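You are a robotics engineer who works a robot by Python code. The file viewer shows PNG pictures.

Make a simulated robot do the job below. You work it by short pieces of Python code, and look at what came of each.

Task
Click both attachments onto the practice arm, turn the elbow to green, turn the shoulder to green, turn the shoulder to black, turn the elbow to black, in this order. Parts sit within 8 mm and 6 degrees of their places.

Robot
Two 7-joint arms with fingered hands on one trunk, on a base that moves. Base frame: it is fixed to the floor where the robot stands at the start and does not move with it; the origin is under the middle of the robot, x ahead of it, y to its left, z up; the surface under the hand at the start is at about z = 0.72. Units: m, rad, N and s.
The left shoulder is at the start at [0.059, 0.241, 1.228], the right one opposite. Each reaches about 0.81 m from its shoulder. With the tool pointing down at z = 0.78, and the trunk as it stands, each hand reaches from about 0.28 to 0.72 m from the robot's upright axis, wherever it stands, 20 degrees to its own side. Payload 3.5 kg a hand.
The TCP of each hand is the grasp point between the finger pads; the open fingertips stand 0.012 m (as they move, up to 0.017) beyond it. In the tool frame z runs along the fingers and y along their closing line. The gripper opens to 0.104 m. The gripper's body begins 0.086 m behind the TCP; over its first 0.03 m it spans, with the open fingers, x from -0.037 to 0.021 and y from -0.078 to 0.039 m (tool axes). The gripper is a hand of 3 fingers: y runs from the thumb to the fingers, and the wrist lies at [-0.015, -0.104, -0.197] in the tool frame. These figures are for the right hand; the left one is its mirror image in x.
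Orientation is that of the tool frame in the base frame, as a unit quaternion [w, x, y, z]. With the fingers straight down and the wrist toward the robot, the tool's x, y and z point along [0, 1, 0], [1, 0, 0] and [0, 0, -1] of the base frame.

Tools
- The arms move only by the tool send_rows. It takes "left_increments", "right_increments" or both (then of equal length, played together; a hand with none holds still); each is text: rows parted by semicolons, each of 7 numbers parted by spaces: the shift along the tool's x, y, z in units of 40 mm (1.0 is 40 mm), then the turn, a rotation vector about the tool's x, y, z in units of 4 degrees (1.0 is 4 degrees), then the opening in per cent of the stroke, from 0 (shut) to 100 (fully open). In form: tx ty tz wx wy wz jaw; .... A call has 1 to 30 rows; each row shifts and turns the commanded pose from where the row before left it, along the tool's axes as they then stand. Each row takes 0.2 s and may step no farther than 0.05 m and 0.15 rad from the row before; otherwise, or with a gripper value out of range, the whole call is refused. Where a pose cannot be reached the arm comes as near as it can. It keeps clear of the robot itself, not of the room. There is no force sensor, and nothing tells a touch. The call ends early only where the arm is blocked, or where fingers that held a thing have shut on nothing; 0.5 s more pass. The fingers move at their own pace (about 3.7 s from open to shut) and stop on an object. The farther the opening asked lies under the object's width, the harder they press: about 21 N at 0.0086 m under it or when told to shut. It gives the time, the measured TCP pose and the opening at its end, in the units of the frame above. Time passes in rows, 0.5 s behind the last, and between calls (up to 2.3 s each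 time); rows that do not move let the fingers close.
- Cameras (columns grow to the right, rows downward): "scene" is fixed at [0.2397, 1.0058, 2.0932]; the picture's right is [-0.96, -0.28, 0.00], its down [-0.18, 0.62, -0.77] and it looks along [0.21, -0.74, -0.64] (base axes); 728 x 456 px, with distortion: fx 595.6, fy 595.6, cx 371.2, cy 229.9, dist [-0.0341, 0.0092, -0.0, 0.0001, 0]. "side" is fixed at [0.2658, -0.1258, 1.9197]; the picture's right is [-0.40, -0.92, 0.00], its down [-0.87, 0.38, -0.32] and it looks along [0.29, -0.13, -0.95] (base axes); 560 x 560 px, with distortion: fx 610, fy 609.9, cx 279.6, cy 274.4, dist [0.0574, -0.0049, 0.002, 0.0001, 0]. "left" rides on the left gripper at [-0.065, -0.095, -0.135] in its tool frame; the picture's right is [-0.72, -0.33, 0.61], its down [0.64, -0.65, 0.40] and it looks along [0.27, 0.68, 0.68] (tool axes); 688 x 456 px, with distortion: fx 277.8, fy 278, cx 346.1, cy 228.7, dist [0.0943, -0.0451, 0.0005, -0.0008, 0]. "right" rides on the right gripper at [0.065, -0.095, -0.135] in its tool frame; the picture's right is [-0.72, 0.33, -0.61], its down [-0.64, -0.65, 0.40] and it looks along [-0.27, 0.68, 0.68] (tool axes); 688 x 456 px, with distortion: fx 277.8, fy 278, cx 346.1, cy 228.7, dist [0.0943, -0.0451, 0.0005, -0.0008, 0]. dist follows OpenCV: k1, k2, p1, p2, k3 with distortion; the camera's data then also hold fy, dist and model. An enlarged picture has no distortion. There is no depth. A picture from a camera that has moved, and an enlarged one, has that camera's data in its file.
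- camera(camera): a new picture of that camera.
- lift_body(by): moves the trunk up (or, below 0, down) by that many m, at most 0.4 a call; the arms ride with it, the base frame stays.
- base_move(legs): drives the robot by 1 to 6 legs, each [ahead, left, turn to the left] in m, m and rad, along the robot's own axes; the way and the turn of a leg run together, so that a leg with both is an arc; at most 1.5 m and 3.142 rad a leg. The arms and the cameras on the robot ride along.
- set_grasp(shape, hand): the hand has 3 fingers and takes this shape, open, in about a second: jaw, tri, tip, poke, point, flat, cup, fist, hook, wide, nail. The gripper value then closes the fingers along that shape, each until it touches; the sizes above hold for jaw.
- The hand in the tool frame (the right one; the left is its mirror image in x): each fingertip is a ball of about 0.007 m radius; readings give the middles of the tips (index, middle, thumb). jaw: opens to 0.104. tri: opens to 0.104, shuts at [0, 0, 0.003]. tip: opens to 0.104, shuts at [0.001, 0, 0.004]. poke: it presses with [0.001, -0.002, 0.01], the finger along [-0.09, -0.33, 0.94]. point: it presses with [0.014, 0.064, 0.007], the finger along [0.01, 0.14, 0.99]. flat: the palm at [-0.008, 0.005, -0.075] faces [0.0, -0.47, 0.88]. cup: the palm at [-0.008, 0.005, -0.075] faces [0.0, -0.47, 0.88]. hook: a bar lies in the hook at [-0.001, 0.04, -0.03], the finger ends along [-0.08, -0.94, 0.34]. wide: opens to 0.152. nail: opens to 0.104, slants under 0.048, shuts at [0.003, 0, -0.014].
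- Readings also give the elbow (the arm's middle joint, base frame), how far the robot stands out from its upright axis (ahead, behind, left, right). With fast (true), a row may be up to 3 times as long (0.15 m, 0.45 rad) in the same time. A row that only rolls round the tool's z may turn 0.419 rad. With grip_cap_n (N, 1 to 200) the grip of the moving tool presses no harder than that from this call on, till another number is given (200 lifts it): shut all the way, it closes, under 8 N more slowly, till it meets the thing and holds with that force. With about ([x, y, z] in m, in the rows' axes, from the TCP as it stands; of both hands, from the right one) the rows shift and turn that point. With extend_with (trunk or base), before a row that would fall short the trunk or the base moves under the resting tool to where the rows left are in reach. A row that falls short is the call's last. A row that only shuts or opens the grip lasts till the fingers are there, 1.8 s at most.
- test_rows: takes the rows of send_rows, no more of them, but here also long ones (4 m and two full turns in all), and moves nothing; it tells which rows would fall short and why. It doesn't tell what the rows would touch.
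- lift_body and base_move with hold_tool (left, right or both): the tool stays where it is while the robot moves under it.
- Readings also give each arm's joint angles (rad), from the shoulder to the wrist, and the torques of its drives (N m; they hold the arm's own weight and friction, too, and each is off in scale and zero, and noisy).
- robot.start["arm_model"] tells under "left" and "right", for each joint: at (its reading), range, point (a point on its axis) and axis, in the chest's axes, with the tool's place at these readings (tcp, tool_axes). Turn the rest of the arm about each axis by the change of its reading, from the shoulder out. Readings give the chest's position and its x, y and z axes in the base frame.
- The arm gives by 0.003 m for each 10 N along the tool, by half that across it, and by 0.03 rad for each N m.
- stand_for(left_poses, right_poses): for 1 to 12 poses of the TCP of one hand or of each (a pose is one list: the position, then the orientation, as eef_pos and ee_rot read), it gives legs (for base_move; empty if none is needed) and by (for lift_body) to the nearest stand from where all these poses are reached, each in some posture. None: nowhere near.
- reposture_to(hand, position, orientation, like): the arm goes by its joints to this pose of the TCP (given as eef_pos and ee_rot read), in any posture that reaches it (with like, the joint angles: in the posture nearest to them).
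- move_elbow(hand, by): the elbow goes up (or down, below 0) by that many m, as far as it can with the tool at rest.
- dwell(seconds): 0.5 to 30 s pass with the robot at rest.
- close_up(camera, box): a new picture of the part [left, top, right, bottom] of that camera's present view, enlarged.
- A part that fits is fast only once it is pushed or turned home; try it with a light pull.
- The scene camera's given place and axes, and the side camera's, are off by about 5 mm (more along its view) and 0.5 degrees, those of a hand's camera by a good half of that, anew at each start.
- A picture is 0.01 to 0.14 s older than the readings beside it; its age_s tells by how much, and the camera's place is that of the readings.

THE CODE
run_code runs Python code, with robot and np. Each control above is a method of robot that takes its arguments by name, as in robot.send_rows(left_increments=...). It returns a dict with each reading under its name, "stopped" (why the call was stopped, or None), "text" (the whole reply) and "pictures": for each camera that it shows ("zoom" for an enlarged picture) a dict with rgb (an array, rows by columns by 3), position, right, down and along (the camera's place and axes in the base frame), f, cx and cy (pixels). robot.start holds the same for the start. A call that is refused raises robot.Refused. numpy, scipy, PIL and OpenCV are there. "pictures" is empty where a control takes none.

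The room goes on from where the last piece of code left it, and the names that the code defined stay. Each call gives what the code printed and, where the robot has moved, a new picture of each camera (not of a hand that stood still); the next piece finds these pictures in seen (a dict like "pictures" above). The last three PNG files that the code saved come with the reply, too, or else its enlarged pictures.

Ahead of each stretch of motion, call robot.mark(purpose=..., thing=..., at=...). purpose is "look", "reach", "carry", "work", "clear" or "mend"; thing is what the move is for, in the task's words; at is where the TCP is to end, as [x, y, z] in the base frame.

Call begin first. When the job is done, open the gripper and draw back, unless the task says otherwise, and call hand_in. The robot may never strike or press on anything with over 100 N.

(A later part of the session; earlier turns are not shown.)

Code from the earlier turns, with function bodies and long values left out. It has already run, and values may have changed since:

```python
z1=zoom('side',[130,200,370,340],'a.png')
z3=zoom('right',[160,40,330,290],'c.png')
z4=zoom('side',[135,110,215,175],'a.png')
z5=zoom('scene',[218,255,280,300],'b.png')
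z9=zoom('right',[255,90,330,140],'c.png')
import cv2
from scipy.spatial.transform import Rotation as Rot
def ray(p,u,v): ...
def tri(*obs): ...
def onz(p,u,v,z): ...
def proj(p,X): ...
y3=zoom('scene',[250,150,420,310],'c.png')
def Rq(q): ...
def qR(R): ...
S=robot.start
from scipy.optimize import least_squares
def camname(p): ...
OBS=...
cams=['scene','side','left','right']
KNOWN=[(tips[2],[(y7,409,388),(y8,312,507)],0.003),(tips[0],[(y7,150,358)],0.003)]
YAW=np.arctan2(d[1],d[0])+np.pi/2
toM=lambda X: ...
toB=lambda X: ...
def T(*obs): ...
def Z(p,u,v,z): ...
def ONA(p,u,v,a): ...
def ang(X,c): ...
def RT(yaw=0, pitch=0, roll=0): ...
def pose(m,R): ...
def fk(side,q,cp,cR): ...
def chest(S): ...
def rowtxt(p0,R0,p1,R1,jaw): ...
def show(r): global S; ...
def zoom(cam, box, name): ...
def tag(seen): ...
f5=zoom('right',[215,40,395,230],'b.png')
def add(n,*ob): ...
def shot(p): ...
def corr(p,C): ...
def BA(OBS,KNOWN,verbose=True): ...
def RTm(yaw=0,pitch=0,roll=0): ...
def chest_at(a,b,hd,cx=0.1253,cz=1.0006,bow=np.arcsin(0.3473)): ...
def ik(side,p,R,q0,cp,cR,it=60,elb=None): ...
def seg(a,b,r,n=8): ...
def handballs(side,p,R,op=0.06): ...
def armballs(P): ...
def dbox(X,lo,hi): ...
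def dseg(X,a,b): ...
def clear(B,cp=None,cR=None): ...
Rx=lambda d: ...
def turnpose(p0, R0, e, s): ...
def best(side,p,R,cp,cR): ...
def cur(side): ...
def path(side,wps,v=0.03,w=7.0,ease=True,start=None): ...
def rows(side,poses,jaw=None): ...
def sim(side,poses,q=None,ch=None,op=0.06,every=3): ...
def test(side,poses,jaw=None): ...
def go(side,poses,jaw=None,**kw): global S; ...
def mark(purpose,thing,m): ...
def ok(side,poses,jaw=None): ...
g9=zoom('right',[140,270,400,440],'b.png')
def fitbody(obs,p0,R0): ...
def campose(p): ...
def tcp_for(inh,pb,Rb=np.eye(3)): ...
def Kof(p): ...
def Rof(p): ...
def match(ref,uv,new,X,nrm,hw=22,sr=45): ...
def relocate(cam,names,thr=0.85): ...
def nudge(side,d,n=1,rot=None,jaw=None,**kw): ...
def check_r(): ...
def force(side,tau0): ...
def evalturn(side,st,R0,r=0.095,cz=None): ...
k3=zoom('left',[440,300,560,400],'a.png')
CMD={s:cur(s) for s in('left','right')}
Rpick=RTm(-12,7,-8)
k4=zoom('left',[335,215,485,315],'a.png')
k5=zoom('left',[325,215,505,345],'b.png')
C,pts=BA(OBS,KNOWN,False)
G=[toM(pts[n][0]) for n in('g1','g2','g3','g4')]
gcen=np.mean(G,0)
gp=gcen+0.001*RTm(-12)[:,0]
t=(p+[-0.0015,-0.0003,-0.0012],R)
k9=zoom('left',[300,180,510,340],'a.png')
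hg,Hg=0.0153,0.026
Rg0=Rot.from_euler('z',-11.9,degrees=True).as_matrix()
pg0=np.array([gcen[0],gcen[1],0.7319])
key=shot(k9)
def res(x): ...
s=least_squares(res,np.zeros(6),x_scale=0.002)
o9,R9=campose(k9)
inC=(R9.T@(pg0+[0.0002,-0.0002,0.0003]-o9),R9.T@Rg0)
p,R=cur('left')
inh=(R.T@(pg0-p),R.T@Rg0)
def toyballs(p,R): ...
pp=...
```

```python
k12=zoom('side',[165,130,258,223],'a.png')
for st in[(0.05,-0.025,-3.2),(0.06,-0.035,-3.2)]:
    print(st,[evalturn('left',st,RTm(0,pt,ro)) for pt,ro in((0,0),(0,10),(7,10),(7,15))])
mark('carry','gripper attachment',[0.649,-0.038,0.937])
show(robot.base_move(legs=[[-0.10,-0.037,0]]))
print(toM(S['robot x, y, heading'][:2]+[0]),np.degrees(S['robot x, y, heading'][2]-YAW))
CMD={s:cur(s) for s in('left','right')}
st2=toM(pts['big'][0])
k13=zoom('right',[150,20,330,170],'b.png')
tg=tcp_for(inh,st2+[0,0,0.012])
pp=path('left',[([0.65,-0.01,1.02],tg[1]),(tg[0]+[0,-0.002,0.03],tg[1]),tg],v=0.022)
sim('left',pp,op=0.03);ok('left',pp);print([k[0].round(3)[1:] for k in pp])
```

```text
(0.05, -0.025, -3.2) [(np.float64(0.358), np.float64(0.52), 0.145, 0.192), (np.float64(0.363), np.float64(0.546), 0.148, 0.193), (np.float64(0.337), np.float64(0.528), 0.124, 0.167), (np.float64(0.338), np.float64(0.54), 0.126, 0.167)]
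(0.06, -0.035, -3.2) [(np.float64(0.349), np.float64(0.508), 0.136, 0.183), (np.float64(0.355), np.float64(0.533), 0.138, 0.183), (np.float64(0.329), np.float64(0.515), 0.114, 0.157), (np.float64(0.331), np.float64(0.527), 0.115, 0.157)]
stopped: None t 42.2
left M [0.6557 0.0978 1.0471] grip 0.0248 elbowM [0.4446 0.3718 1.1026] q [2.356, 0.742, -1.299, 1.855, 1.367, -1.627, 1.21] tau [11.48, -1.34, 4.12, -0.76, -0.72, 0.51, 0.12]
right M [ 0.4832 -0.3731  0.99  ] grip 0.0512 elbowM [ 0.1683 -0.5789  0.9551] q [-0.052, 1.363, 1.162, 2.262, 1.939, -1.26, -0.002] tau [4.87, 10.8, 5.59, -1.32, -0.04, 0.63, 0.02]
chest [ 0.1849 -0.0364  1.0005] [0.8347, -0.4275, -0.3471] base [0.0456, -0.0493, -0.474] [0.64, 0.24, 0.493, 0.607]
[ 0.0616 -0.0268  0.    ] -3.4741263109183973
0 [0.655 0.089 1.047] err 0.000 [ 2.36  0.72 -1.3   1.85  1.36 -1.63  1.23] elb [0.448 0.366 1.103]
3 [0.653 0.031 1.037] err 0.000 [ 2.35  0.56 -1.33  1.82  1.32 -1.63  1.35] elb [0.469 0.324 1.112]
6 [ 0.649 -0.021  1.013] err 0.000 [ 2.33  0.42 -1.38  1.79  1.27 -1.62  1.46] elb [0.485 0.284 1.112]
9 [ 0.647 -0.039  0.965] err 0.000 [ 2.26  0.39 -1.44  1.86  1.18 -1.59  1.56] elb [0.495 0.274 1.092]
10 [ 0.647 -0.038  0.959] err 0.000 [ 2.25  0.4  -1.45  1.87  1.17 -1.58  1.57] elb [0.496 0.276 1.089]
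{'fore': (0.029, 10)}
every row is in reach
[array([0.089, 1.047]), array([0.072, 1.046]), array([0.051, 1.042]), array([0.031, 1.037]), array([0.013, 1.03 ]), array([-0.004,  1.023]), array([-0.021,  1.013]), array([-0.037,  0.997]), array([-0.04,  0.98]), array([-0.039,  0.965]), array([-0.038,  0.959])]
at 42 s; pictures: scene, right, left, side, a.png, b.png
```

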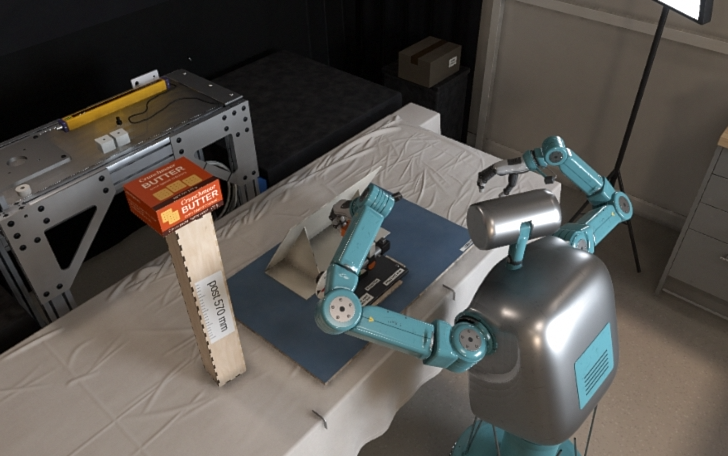

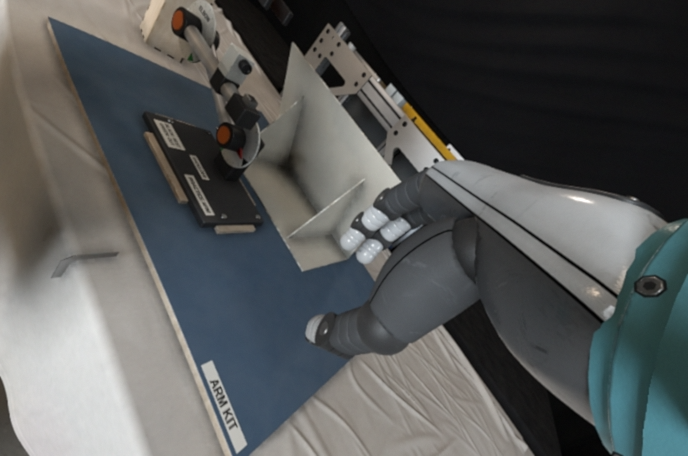

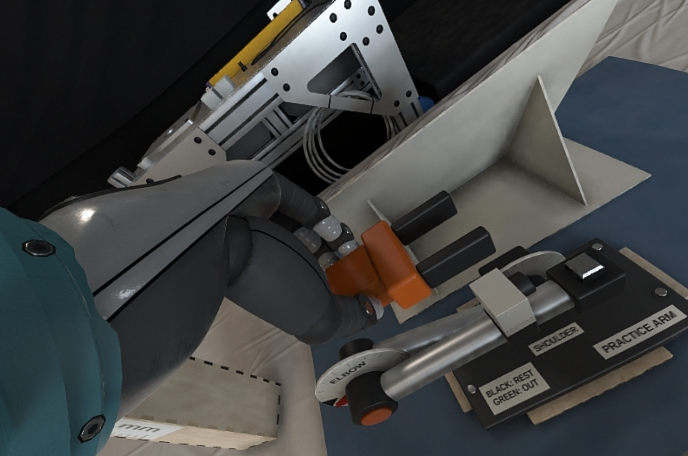

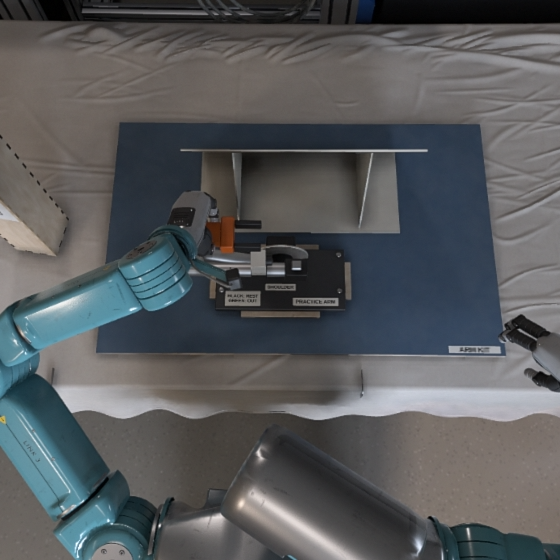

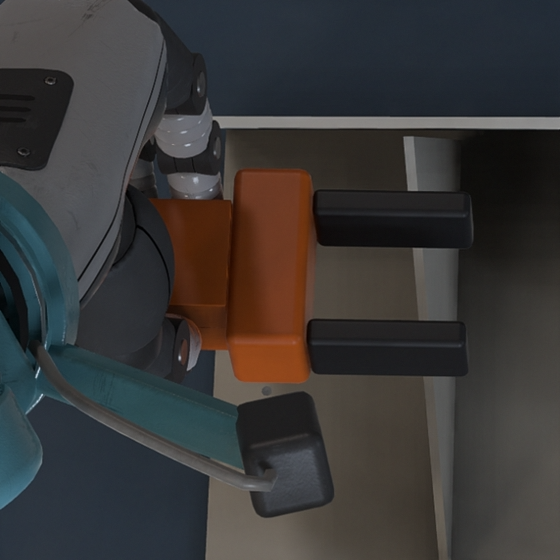

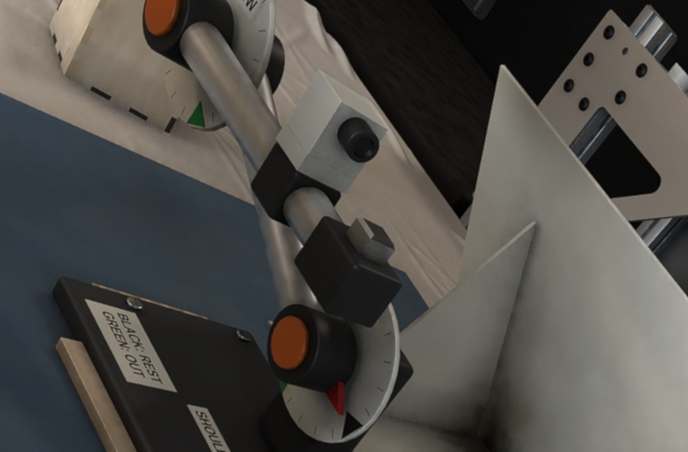

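```python
k14=zoom('left',[520,230,688,365],'a.png')
tg=tcp_for(inh,st2+[0,0,0.006])
pp=path('left',[([0.65,-0.01,1.02],tg[1]),(tg[0]+[0,-0.001,0.033],tg[1]),tg],v=0.022)
mark('carry','gripper attachment',tg[0])
go('left',pp)
k15=zoom('left',[300,180,510,340],'b.png')
k16=zoom('right',[205,62,319,138],'c.png')
```

```text
stopped: None t 45.3 left M [ 0.6501 -0.04    0.9523] err mm [ 3.1018 -1.964  -0.3507] deg [-0.15 -0.04  0.12] grip 0.0252
  q [2.222, 0.393, -1.436, 1.874, 1.143, -1.592, 1.576] tau [13.31, 0.13, 5.15, -0.51, -0.87, 0.31, 0.09] elb [0.5018 0.2736 1.0819] chest [ 0.1836 -0.0359  1.0006]
at 45 s; pictures: scene, left, side, a.png, b.png, c.png
```

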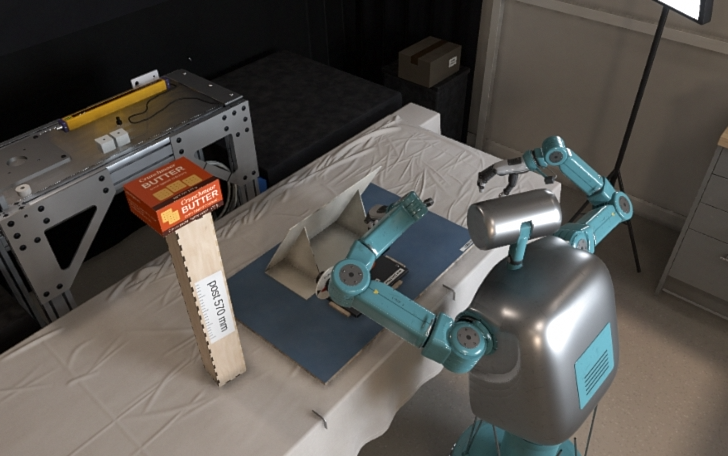

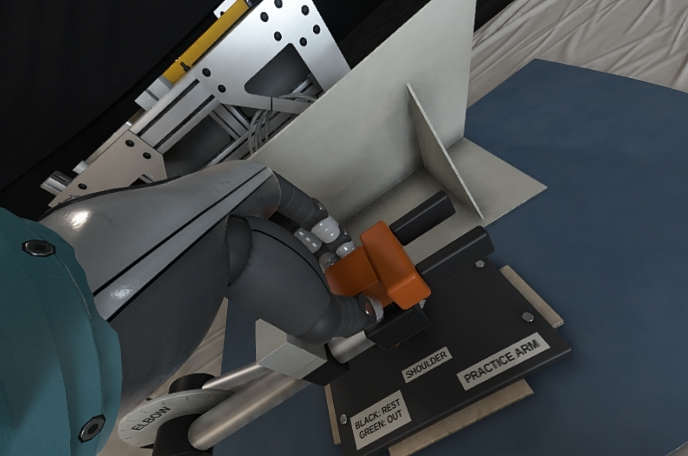

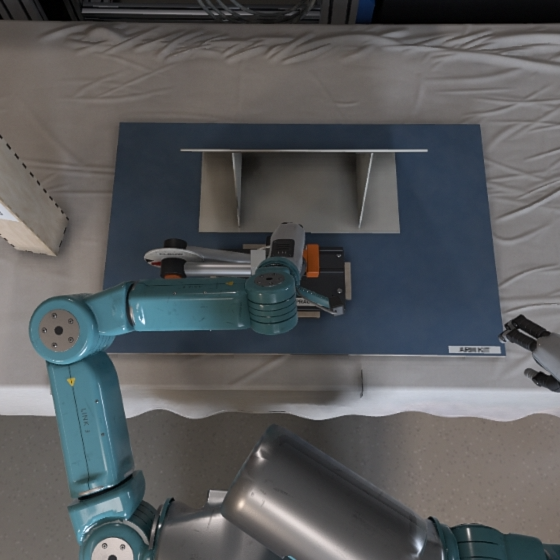

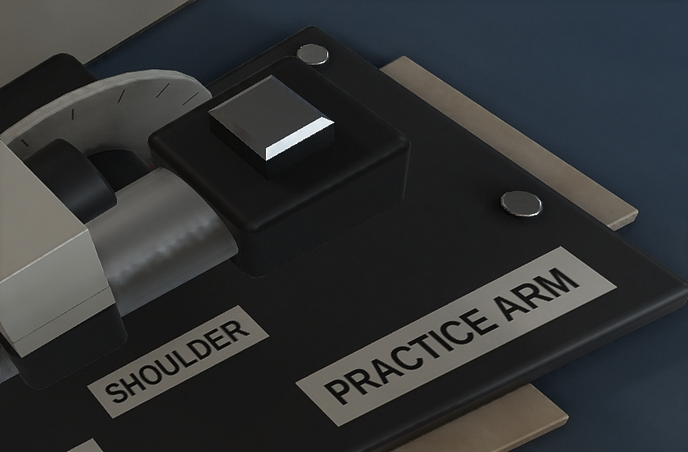

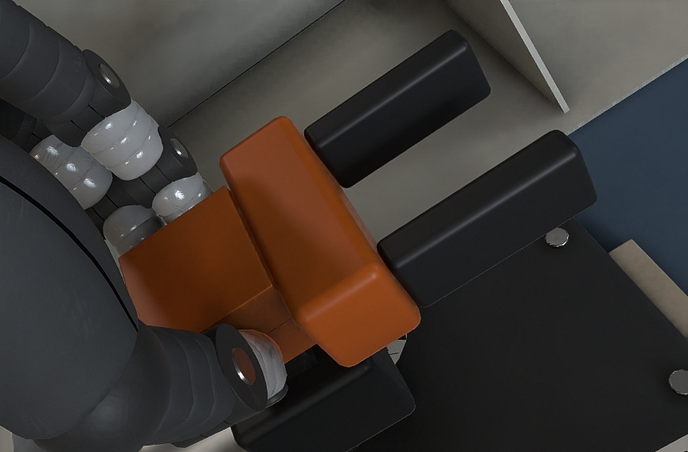

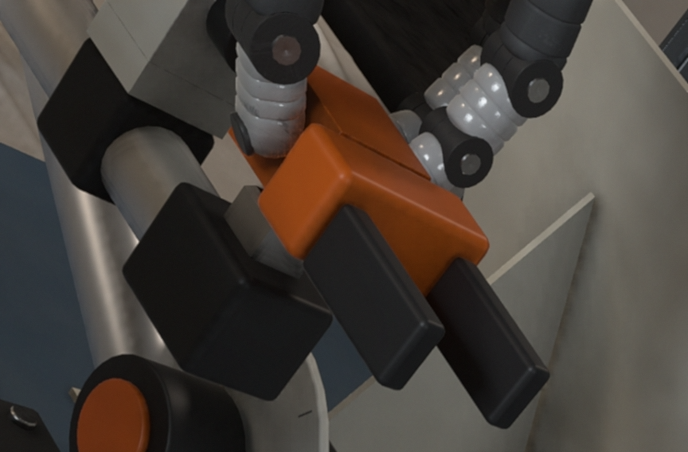

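```python
k17=zoom('left',[390,280,580,410],'a.png')
k18=zoom('right',[135,105,285,240],'b.png')
k19=zoom('left',[440,30,640,230],'c.png')
print(shot(k13),shot(k16),shot(k18))
k13b=zoom('right',[150,20,330,170],None)
g=lambda p:cv2.cvtColor(p['rgb'],cv2.COLOR_RGB2GRAY).astype(float)
print(cv2.phaseCorrelate(g(k13)[250:,:300],g(k13b)[250:,:300]))
```

```text
('right', np.float64(0.1473), np.float64(-0.4993), np.float64(1.084)) ('right', np.float64(0.1471), np.float64(-0.4993), np.float64(1.0839)) ('right', np.float64(0.1471), np.float64(-0.4993), np.float64(1.0839))
((0.5667460645030644, -0.5300558791921617), 0.9095413211852209)
at 45 s; pictures: a.png, b.png, c.png
```

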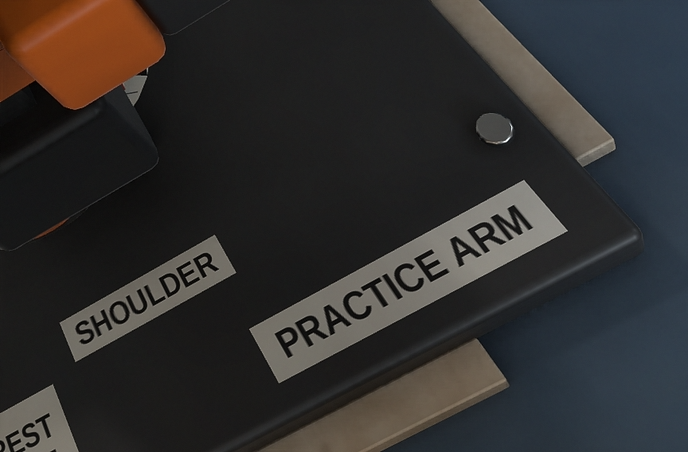

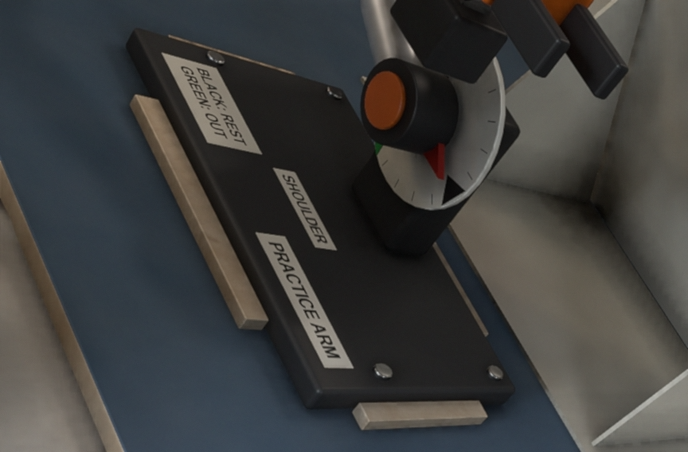

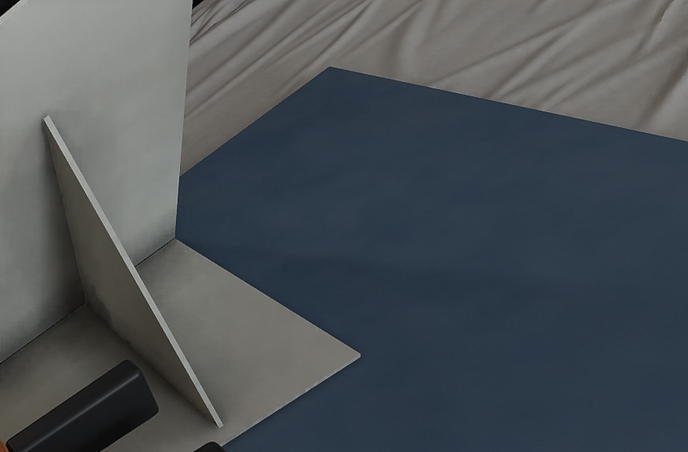

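```python
for k in('position','right','down','along'): k13[k]=k16[k]
add('sh1',(k14,87,385),(k17,59,322),(k18,293,171));add('sh2',(k14,268,336),(k17,236,273),(k18,315,247))
add('pa1',(z1,380,345),(k14,295,383),(k17,249,329),(k18,285,236),(g9,328,281),(f5,334,266),(k3,516,352))
add('pa2',(z1,486,364),(k14,617,287),(k17,568,231),(k18,324,367),(g9,461,408),(f5,393,414))
add('pa3',(z1,485,345),(k14,560,246),(k17,525,180),(k18,354,368),(g9,474,370),(f5,413,404))
add('pa4',(z1,380,363),(k14,338,426),(k17,279,383),(k18,256,232),(g9,309,316),(f5,311,272),(k3,566,411))
add('boltNR',(k14,521,202),(k17,493,127),(k18,384,370));add('boltFR',(z1,487,243),(k14,313,53),(k15,557,236),(k18,497,372),(f5,514,358))
add('big',(k14,271,112),(k13,376,235));add('scap',(k13,288,343),(k18,383,100));add('wtop',(k13,502,65));add('boltNL',(k18,217,57))
add('mFR',(zsc,419,147),(k19,329,67));add('wNR',(k19,361,354),(y3,520,233),(z3,500,446))
add('pN',(k5,644,170),(z4,393,366),(z9,338,352),(k4,536,196),(z5,508,203));add('pF',(k5,530,45),(z4,427,261),(k4,487,103),(z5,448,137))
for c in list(C):
    if c not in cams: pass
C9=C[shot(k9)].copy();Cprev=dict(C)
C,pts=BA(OBS,KNOWN,False)
for c in cams+[shot(k15),shot(k16)]: print(c,np.degrees(C[c][:3]),C[c][3:]*1000)
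for n in ['small','big','ecap','scap','pa1','pa2','sh1','boltFR','mFR','wNR','pN','pF']: print(n,toM(pts[n][0]),pts[n][1])
G=[toM(pts[n][0]) for n in('g1','g2','g3','g4')];gcen=np.mean(G,0);pg0=gcen-[0,0,Hg]
MOD={n:Rg0.T@(toM(pts[n][0])-pg0) for n in('g1','g2','g3','g4','pN','pF')};print(MOD)
st2=toM(pts['big'][0])
pg,Rg_=fitbody([(k15,MOD['g1'],(119,257)),(k15,MOD['g4'],(227,186)),(k15,MOD['g3'],(272,285)),(k15,MOD['pN'],(576,158)),(k15,MOD['pF'],(467,50)),
  (k16,MOD['g3'],(340,133)),(k16,MOD['g4'],(431,179)),(k16,MOD['pN'],(422,326)),(k16,MOD['pF'],(527,370))],st2,np.eye(3))
o15,R15=campose(k15);print('by hand cam',o15+R15@inC[0],np.degrees(Rot.from_matrix(R15@inC[1]).as_rotvec()),'stud',st2)
```

```text
scene [ 0.0446 -0.1326  0.2478] [6.6394 0.6862 4.8148]
side [ 0.1657  0.048  -0.0677] [ 2.072  -1.2745  3.9238]
left [0.0736 0.1257 0.1044] [-1.5316  0.3102 -4.8402]
right [-0.2083 -0.0649  0.3226] [-1.6722 -0.1575 -4.9107]
('left', np.float64(0.4594), np.float64(-0.2956), np.float64(1.0824)) [-0.0107  0.0135 -0.0511] [ 0.4548 -0.3512  0.0731]
('right', np.float64(0.1471), np.float64(-0.4993), np.float64(1.0839)) [-0.0374  0.0046  0.0315] [ 0.3451 -0.1684 -0.9142]
small [0.6497 0.0263 0.9258] [0.2, 0.3, 0.3, 0.9, 0.4, 0.2, 0.4]
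big [ 0.6494 -0.0388  0.9288] [0.5, 0.5, 0.2, 0.5, 0.8, 0.5, 0.2, 0.3, 1.1]
ecap [0.6338 0.1765 0.9017] [0.4, 0.4, 0.2, 0.4, 0.6, 0.2]
scap [ 0.6672 -0.0114  0.8334] [0.4, 0.4, 0.3, 0.3, 0.3, 0.2]
pa1 [ 0.6432 -0.0365  0.7504] [0.4, 0.2, 0.1, 0.1, 0.0, 0.2, 0.2]
pa2 [ 0.627  -0.1263  0.7499] [0.4, 0.2, 0.3, 0.2, 0.1, 0.2]
sh1 [0.6717 0.0184 0.7502] [0.2, 0.3, 0.3, 0.4, 0.2, 0.5, 0.2, 0.1, 0.4, 0.3, 0.9]
boltFR [ 0.7354 -0.1298  0.7525] [0.2, 0.3, 0.3, 0.4, 0.4]
mFR [ 1.0533 -0.452   0.7319] [0.1, 0.1]
wNR [ 0.7895 -0.2588  0.7374] [0.6, 0.3, 0.3]
pN [0.962  0.1818 0.7513] [0.6, 0.5, 0.7, 0.3, 0.5]
pF [0.9993 0.173  0.7514] [0.4, 0.3, 0.7, 0.1]
{'g1': array([0.0152, 0.0152, 0.0262]), 'g2': array([-0.0152,  0.0152,  0.0264]), 'g3': array([-0.0154, -0.0151,  0.0257]), 'g4': array([ 0.0154, -0.0152,  0.0257]), 'pN': array([-0.0223, -0.0766,  0.018 ]), 'pF': array([ 0.016 , -0.0774,  0.0181])}
fit [ 0.6497 -0.039   0.9358] rot deg [ 0.8456 -0.2024  0.437 ] res [0.47 0.67 0.31 0.81 1.15 0.61 0.99 0.94 0.92]
by hand cam [ 0.65   -0.0399  0.9352] [-0.0033 -0.0876  0.0626] stud [ 0.6494 -0.0388  0.9288]
at 45 s; pictures: none, as the robot has not moved
```

```python
tauL=np.array(S['left_joint torques'])
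CMD['left']=cur('left');p,R=CMD['left']
R2=Rot.from_rotvec(np.radians([-0.8,0.1,-0.3])).as_matrix()@R;p2=p+[-0.0004,0.0006,0]
pp=[(p2+[0,0,-z],R2) for z in(0.0015,0.0035,0.0055,0.0075,0.0095,0.012,0.0145,0.017,0.0195)]
mark('work','gripper attachment',pp[-1][0])
go('left',pp);force('left',tauL)
def check_l():
    got=relocate('left',['pa1','pa2','pa3','pa4','sh1','sh2','boltNR','mFR','wNR'])
    o,Rr_=campose(got[0][1]);print('part',o+Rr_@R15.T@(pg-o15),np.degrees(Rot.from_matrix(Rr_@R15.T@Rg_).as_rotvec()),'stud',st2)
    return zoom('left',[300,180,510,340],'a.png'),zoom('right',[205,62,319,138],'b.png')
k20,k21=check_l()
```

```text
stopped: None t 47.4 left M [ 0.6475 -0.0372  0.934 ] err mm [-2.2768  2.2662  1.2   ] deg [ 0.15 -0.11 -0.09] grip 0.0252
  q [2.199, 0.417, -1.466, 1.916, 1.115, -1.555, 1.606] tau [11.7, 0.86, 3.64, 0.24, -0.19, -0.03, -0.04] elb [0.4967 0.2812 1.0746] chest [ 0.1836 -0.0359  1.0001]
force by hand (M) [-2.   2.8 -3.2]
left shot corr deg [ 0.01 -0.12  0.05] mm(M) [0.9 0.7 0.6] [('pa1', 1.0, 0.1), ('pa2', 0.99, 0.2), ('pa3', 1.0, 0.3), ('pa4', 0.99, 0.2), ('sh1', 0.98, 0.2), ('sh2', 0.99, 0.1), ('boltNR', 0.97, 0.3), ('mFR', 0.99, 0.2), ('wNR', 0.98, 0.4)]
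part [ 0.6489 -0.038   0.9176] [ 0.0992 -0.2159 -0.0598] stud [ 0.6494 -0.0388  0.9288]
at 47 s; pictures: scene, left, side, a.png, b.png
```

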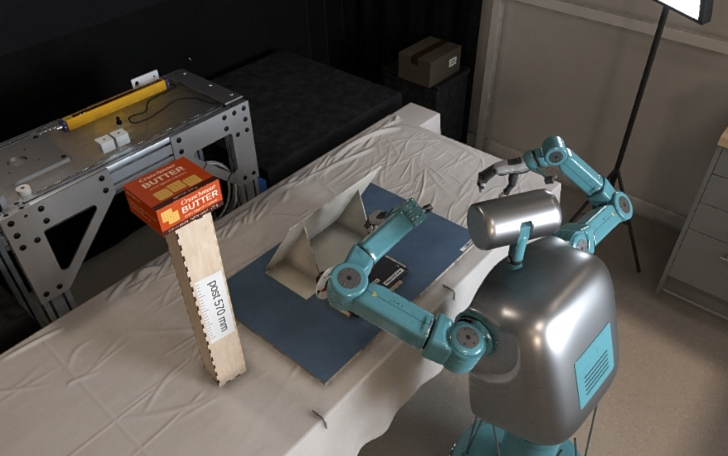

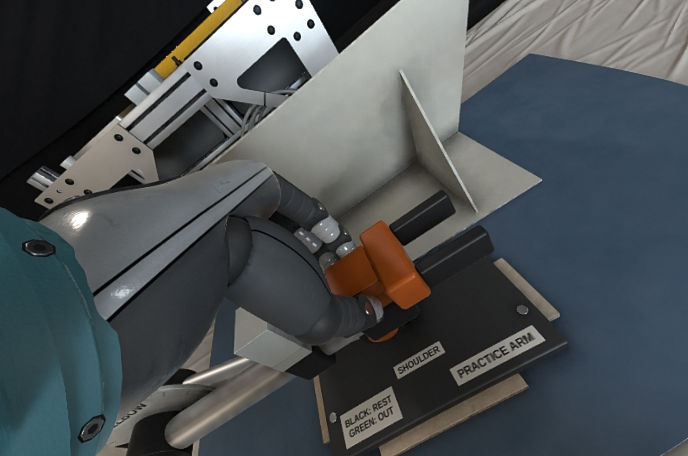

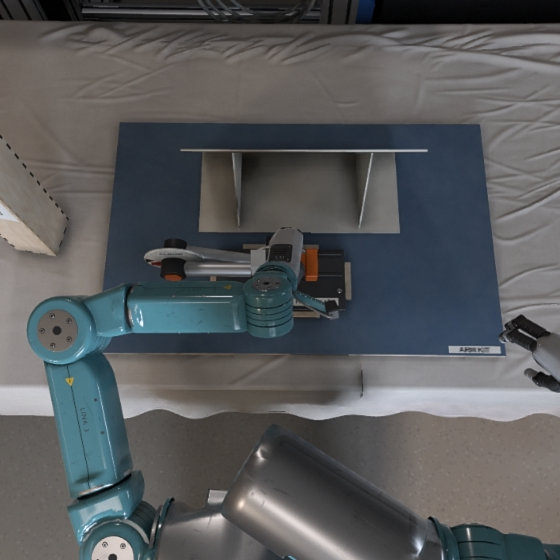

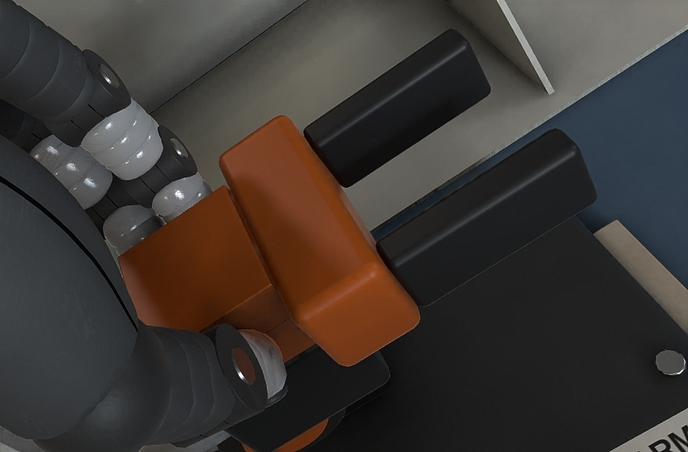

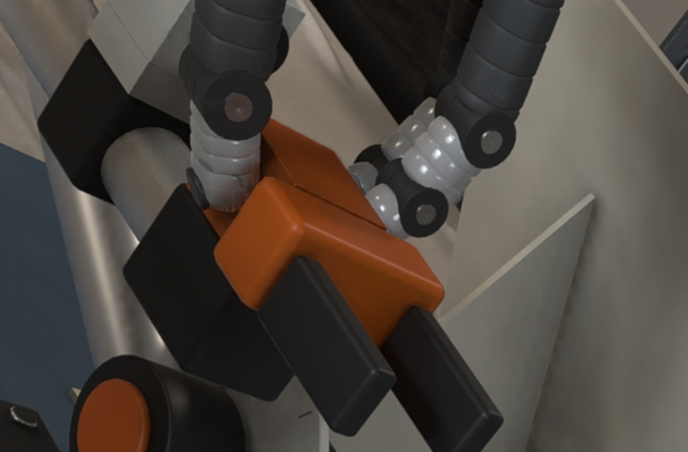

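```python
mark('work','gripper attachment',CMD['left'][0]+[0,0,-0.005])
nudge('left',[0.0003,-0.0004,-0.005],3);force('left',tauL)
k22,k23=check_l()
```

```text
stopped: None t 48.2 left M [ 0.6483 -0.0376  0.9335] err mm [-1.706   2.1746  5.7   ] deg [-0.07 -0.24 -0.09] grip 0.0257
  q [2.194, 0.415, -1.466, 1.915, 1.107, -1.552, 1.607] tau [7.4, 0.39, 0.39, 0.07, 0.21, 0.15, -0.12] elb [0.4992 0.2806 1.0734] chest [ 0.1841 -0.0362  1.0005]
force by hand (M) [  2.5   0.1 -13.1]
left shot corr deg [-0.02 -0.03 -0.05] mm(M) [ 0.4 -0.6  1.3] [('pa1', 1.0, 0.0), ('pa2', 0.99, 0.3), ('pa3', 1.0, 0.3), ('pa4', 1.0, 0.2), ('sh1', 0.99, 0.3), ('sh2', 1.0, 0.1), ('boltNR', 0.97, 0.3), ('mFR', 0.99, 0.2), ('wNR', 0.98, 0.4)]
part [ 0.6496 -0.0384  0.9165] [-0.0842 -0.387  -0.043 ] stud [ 0.6494 -0.0388  0.9288]
at 48 s; pictures: scene, side, a.png, b.png
```

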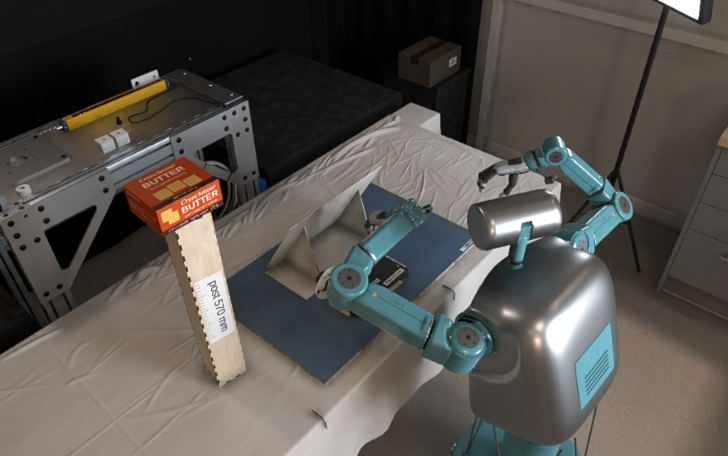

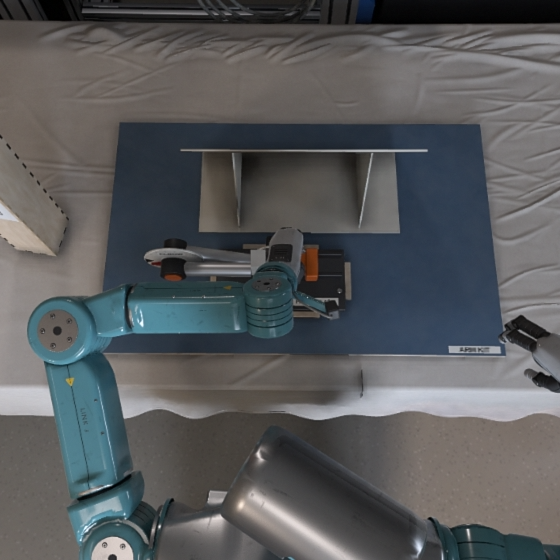

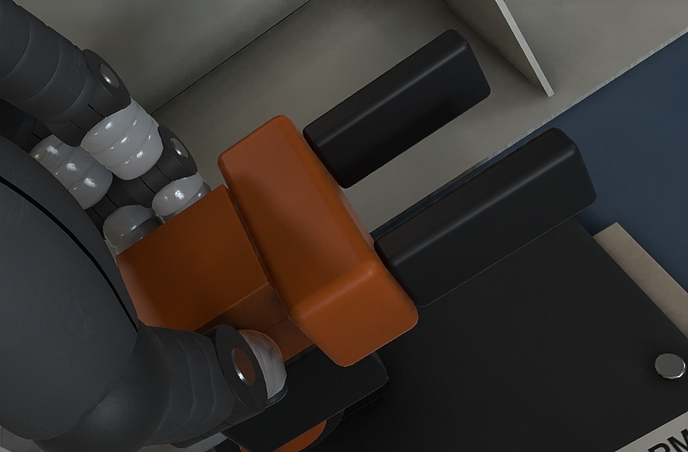

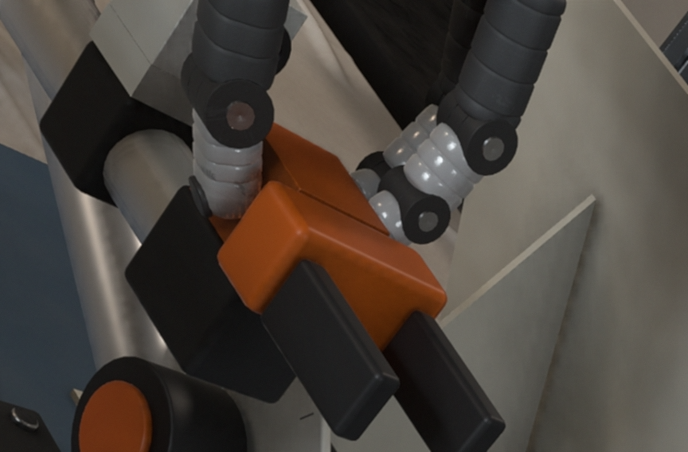

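```python
mark('work','gripper attachment',CMD['left'][0]+[0,0,0.009])
nudge('left',[0,0,0.009],4);force('left',tauL)
k24,k25=check_l()
```

```text
stopped: None t 49.3 left M [ 0.6483 -0.0379  0.9351] err mm [-1.7172  1.9512 -1.7   ] deg [ 0.21 -0.01 -0.09] grip 0.0255
  q [2.197, 0.414, -1.461, 1.909, 1.119, -1.559, 1.6] tau [14.27, 0.49, 5.12, 0.06, -1.04, 0.19, 0.14] elb [0.4991 0.2805 1.0733] chest [ 0.1851 -0.0371  1.0004]
force by hand (M) [-2.   1.8  1.7]
left shot corr deg [ 0.   -0.05 -0.01] mm(M) [ 1.  -0.4  0.1] [('pa1', 0.99, 0.1), ('pa2', 0.99, 0.4), ('pa3', 1.0, 0.3), ('pa4', 1.0, 0.1), ('sh1', 1.0, 0.2), ('sh2', 1.0, 0.2), ('boltNR', 0.98, 0.4), ('mFR', 0.99, 0.2), ('wNR', 0.98, 0.6)]
part [ 0.6493 -0.0382  0.9178] [ 0.1986  0.0596 -0.0637] stud [ 0.6494 -0.0388  0.9288]
at 49 s; pictures: scene, side, a.png, b.png
```

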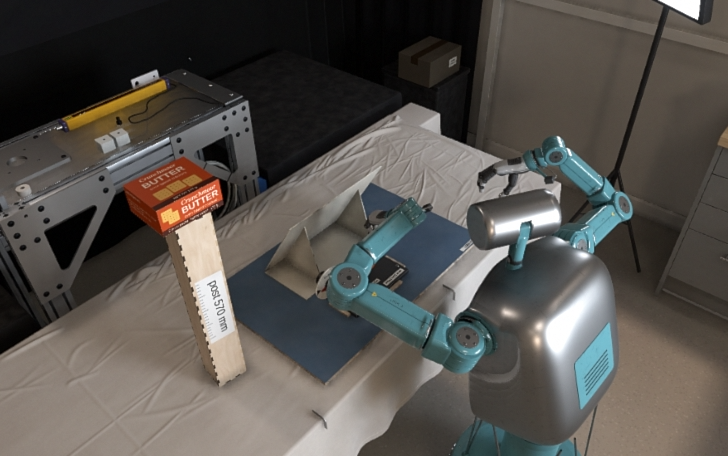

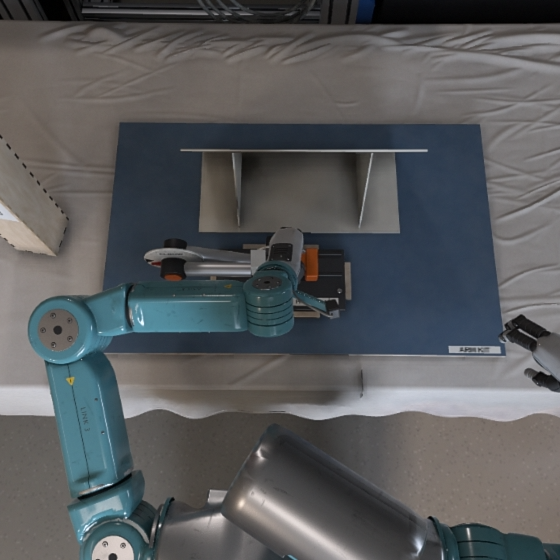

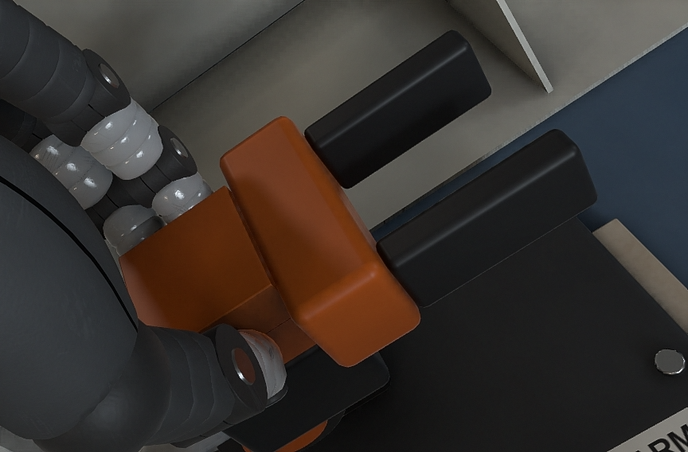

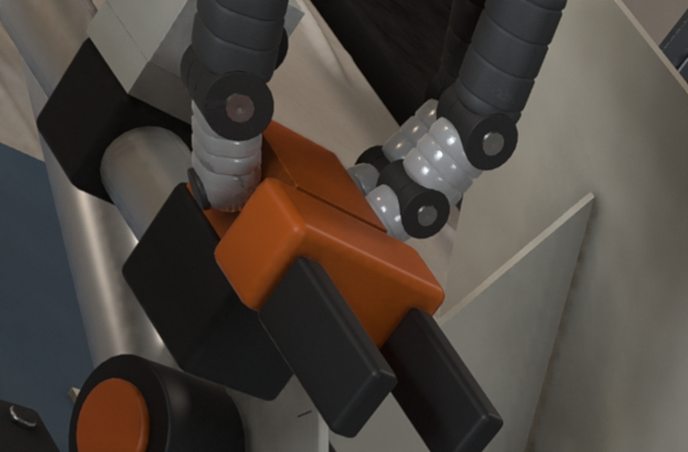

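```python
mark('work','gripper attachment',CMD['left'][0]+[0,0,0.002])
nudge('left',[0,0,0.002],1);force('left',tauL)
k26,k27=check_l()
print(cv2.phaseCorrelate(g(k25)[170:440,260:500],g(k27)[170:440,260:500]),cv2.phaseCorrelate(g(k25)[20:350,30:185],g(k27)[20:350,30:185]))
```

```text
stopped: None t 50.0 left M [ 0.6499 -0.0383  0.9368] err mm [-0.125   1.5577 -2.    ] deg [ 0.21 -0.01 -0.09] grip 0.0251
  q [2.201, 0.412, -1.457, 1.908, 1.122, -1.562, 1.597] tau [16.08, 0.73, 7.32, -0.53, -1.58, 0.42, 0.16] elb [0.5    0.2807 1.0753] chest [ 0.1852 -0.0369  1.0005]
force by hand (M) [-1.6  1.3  6.4]
left shot corr deg [-0.03 -0.    0.12] mm(M) [ 0.3  0.5 -0.1] [('pa1', 1.0, 0.0), ('pa2', 0.99, 0.1), ('pa3', 0.99, 0.4), ('pa4', 1.0, 0.1), ('sh1', 0.99, 0.2), ('sh2', 0.99, 0.0), ('boltNR', 0.98, 0.3), ('mFR', 0.99, 0.3), ('wNR', 0.98, 0.6)]
part [ 0.6494 -0.0382  0.92  ] [ 0.2286  0.0549 -0.0517] stud [ 0.6494 -0.0388  0.9288]
((4.336503081407756, -6.144365950693015), 0.6471096270006418) ((-0.1571598085271546, -0.12050978274743329), 0.25652108804890367)
at 50 s; pictures: scene, side, a.png, b.png
```

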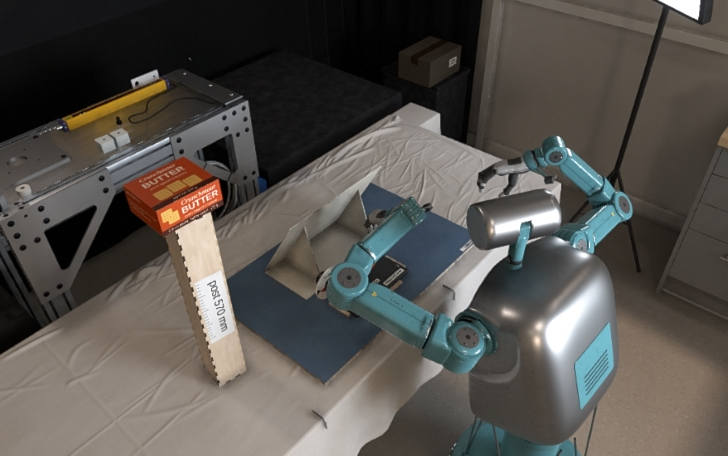

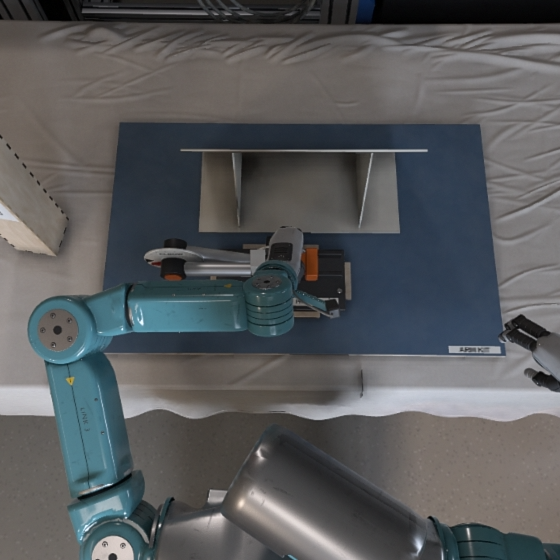

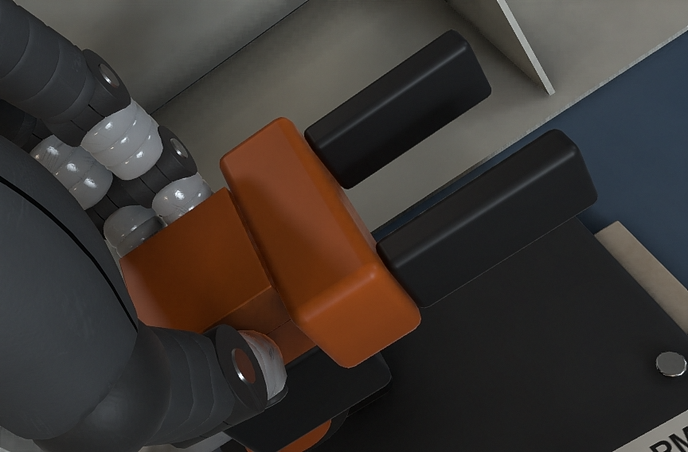

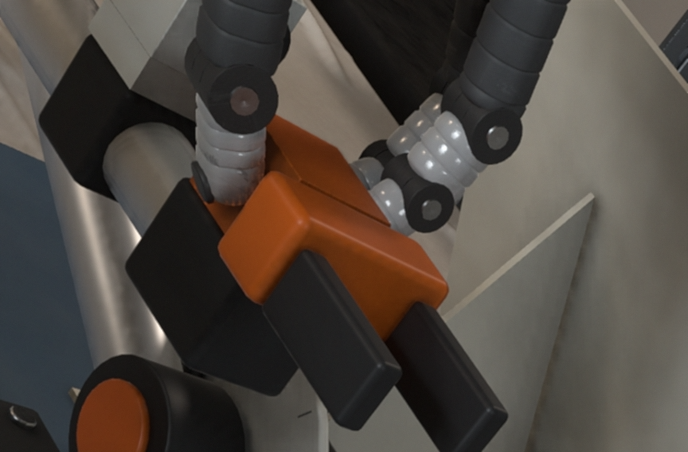

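```python
E=np.r_[0.6495,toM(pts['ecap'][0])[1:]];E[2]=0.9012;SH=np.r_[0.6495,toM(pts['scap'][0])[1:]];SH[2]=0.8329
print(E,SH,np.linalg.norm(E-SH),ang(E,SH))
Rt=RTm(0,0,8);pt0=E+[0,-0.10,0.002]
p,R=CMD['left'];rel=(p+[0,0,-0.003],R)
pp=[rel,rel]+path('left',[(p+[0,0,0.035],R),([0.6495,0.0,0.995],RTm(0,4,-3)),([0.6495,0.055,0.995],RTm(0,1,3)),([0.6495,0.079,0.965],RTm(0,0,6)),(pt0+[0,0,0.02],Rt),(pt0,Rt)],v=0.018,start=rel)
jw=[0]+[48]*(len(pp)-1)
seq=[(e_,0) for e_ in range(20,121,20)]+[(120,s_) for s_ in range(20,101,20)]+[(120,s_) for s_ in range(80,-1,-20)]+[(e_,0) for e_ in range(100,-1,-20)]
good=ok('left',[pp[5],pp[10],pp[-1]]+[turnpose(pt0,Rt,*k) for k in seq])
q=sim('left',pp,every=0,op=0.05)
def dcam(p,R,op):
    B=handballs('left',p,R,op);return round(float((dbox(np.array([c for c,r in B]),[0.634,0.004,0.90],[0.665,0.040,0.959])-np.array([r for c,r in B])).min()),3)
print([dcam(*k,0.05) for k in pp],dcam(pt0,Rt,0.02))
seq2=[(e_,0) for e_ in range(0,121,5)]+[(120,s_) for s_ in range(5,101,5)]
sim('left',[turnpose(pt0,Rt,*k) for k in seq2],q,op=0.025,every=4);print(len(pp))
```

```text
[0.6495 0.1765 0.9012] [ 0.6495 -0.0114  0.8329] 0.19991207373899617 (20.0, 0.1999)
every row is in reach
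{'elb': (0.025, 16), 'fore': (0.0, 16)}
[0.025, 0.025, 0.025, 0.025, 0.027, 0.027, 0.026, 0.023, 0.024, 0.024, 0.027, 0.026, 0.025, 0.025, 0.023, 0.023, 0.023, 0.021] 0.018
0 [0.65  0.076 0.903] err 0.000 [ 2.2   0.6  -1.53  1.96  1.2  -1.67  1.32] elb [0.481 0.334 1.067]
4 [0.65  0.083 0.937] err 0.000 [ 2.15  0.82 -1.38  2.02  1.3  -1.46  1.34] elb [0.449 0.39  1.05 ]
8 [0.65  0.101 0.967] err 0.000 [ 2.05  1.04 -1.25  2.04  1.44 -1.19  1.31] elb [0.405 0.438 1.024]
12 [0.65  0.128 0.989] err 0.000 [ 1.9   1.26 -1.17  2.03  1.67 -0.85  1.2 ] elb [0.354 0.473 1.002]
16 [0.65  0.161 1.   ] err 0.000 [ 1.68  1.42 -1.12  1.99  2.16 -0.53  0.84] elb [0.309 0.491 0.988]
20 [0.65  0.196 0.999] err 0.000 [ 0.8   1.41 -0.39  1.93  2.86 -0.45  0.21] elb [0.286 0.494 0.951]
24 [0.65  0.228 0.987] err 0.000 [ 0.44  1.05  0.02  1.85  2.86 -0.57  0.2 ] elb [0.276 0.461 0.847]
28 [0.65  0.161 1.059] err 0.000 [ 1.23  1.37 -0.63  1.99  2.46 -0.39  0.73] elb [0.31  0.489 0.961]
32 [0.65  0.073 1.105] err 0.000 [ 1.91  1.1  -0.99  1.97  1.68 -0.78  1.49] elb [0.392 0.45  1.007]
36 [ 0.65  -0.025  1.117] err 0.000 [ 2.22  0.69 -1.13  1.8   1.49 -1.16  1.62] elb [0.463 0.361 1.076]
40 [ 0.65  -0.121  1.096] err 0.000 [ 2.39  0.27 -1.29  1.49  1.44 -1.38  1.56] elb [0.484 0.241 1.133]
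44 [ 0.65  -0.205  1.042] err 0.000 [ 2.45 -0.19 -1.44  1.01  1.42 -1.51  1.36] elb [0.463 0.104 1.143]
{'elb': (0.024, 0), 'fore': (-0.013, 0)}
18
at 50 s; pictures: scene, side
```

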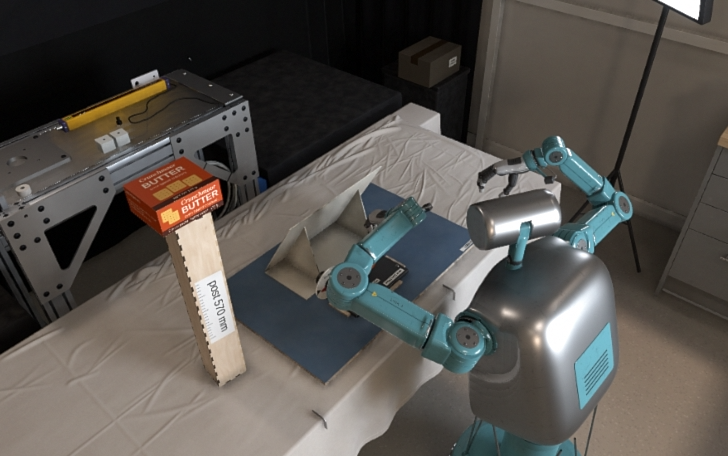

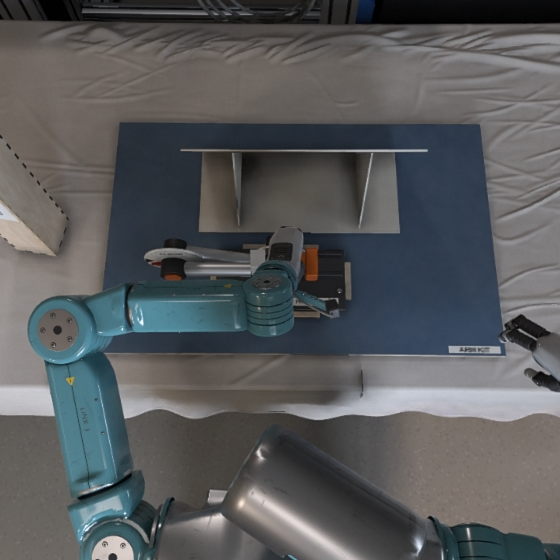

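```python
Rt=RTm(0,0,12);pt0=E+[0,-0.10,0.0015]
CMD['left']=(CMD['left'][0]+[-0.001,0.0015,0],CMD['left'][1])
p,R=CMD['left'];rel=(p+[0,0,-0.003],R)
pp=[rel,rel]+path('left',[(p+[0,0.002,0.035],R),([0.6495,0.0,0.995],RTm(0,4,-3)),([0.6495,0.055,0.995],RTm(0,1,5)),([0.6495,0.079,0.965],RTm(0,0,9)),(pt0+[0,0,0.02],Rt),(pt0,Rt)],v=0.018,start=rel)
jw=[0]+[48]*(len(pp)-5)+[42]*4
print(min(dcam(*k,0.045) for k in pp),dcam(pt0,Rt,0.02))
if ok('left',[pp[5],pp[10],pp[-1]]+[turnpose(pt0,Rt,*k) for k in seq]):
    mark('reach','practice arm (forearm)',pt0)
    go('left',pp,jw)
    m1=zoom('right',[160,0,320,135],'a.png');m2=zoom('left',[270,190,470,360],'b.png');m3=zoom('side',[250,215,350,315],'c.png')
    got=relocate('left',['pa1','pa2','pa3','pa4','sh1','sh2','boltNR','boltNL','mFR','wNR'])
    p,R=cur('left');print(p+np.array(S['left_fingertips'])@R.T-E)
    print('tcp by cam',toM(m2['position']+Rof(m2)@C[shot(m2)][3:])-R@[-.065,-.095,-.135])
```

```text
0.017 0.017
every row is in reach
stopped: None t 54.9 left M [0.6474 0.0775 0.9028] err mm [-2.0967  1.016   0.1   ] deg [-0.16  0.08 -0.01] grip 0.0427
  q [2.217, 0.565, -1.553, 1.948, 1.192, -1.719, 1.309] tau [12.99, 0.73, 5.02, -0.14, -0.74, 0.01, 0.13] elb [0.4836 0.3248 1.075 ] chest [ 0.1849 -0.0369  1.0004]
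left shot corr deg [-0.06 -0.08 -0.04] mm(M) [ 0.5  0.6 -0. ] [('pa1', 0.95, 0.5), ('pa4', 0.96, 0.3), ('sh1', 0.99, 0.4), ('sh2', 0.98, 0.3), ('boltNL', 0.92, 0.2)]
[[ 0.0263 -0.104  -0.0037]
 [ 0.0272 -0.0878 -0.0008]
 [-0.0317 -0.0984 -0.0011]]
tcp by cam [0.6492 0.078  0.901 ]
at 55 s; pictures: scene, left, side, a.png, b.png, c.png
```

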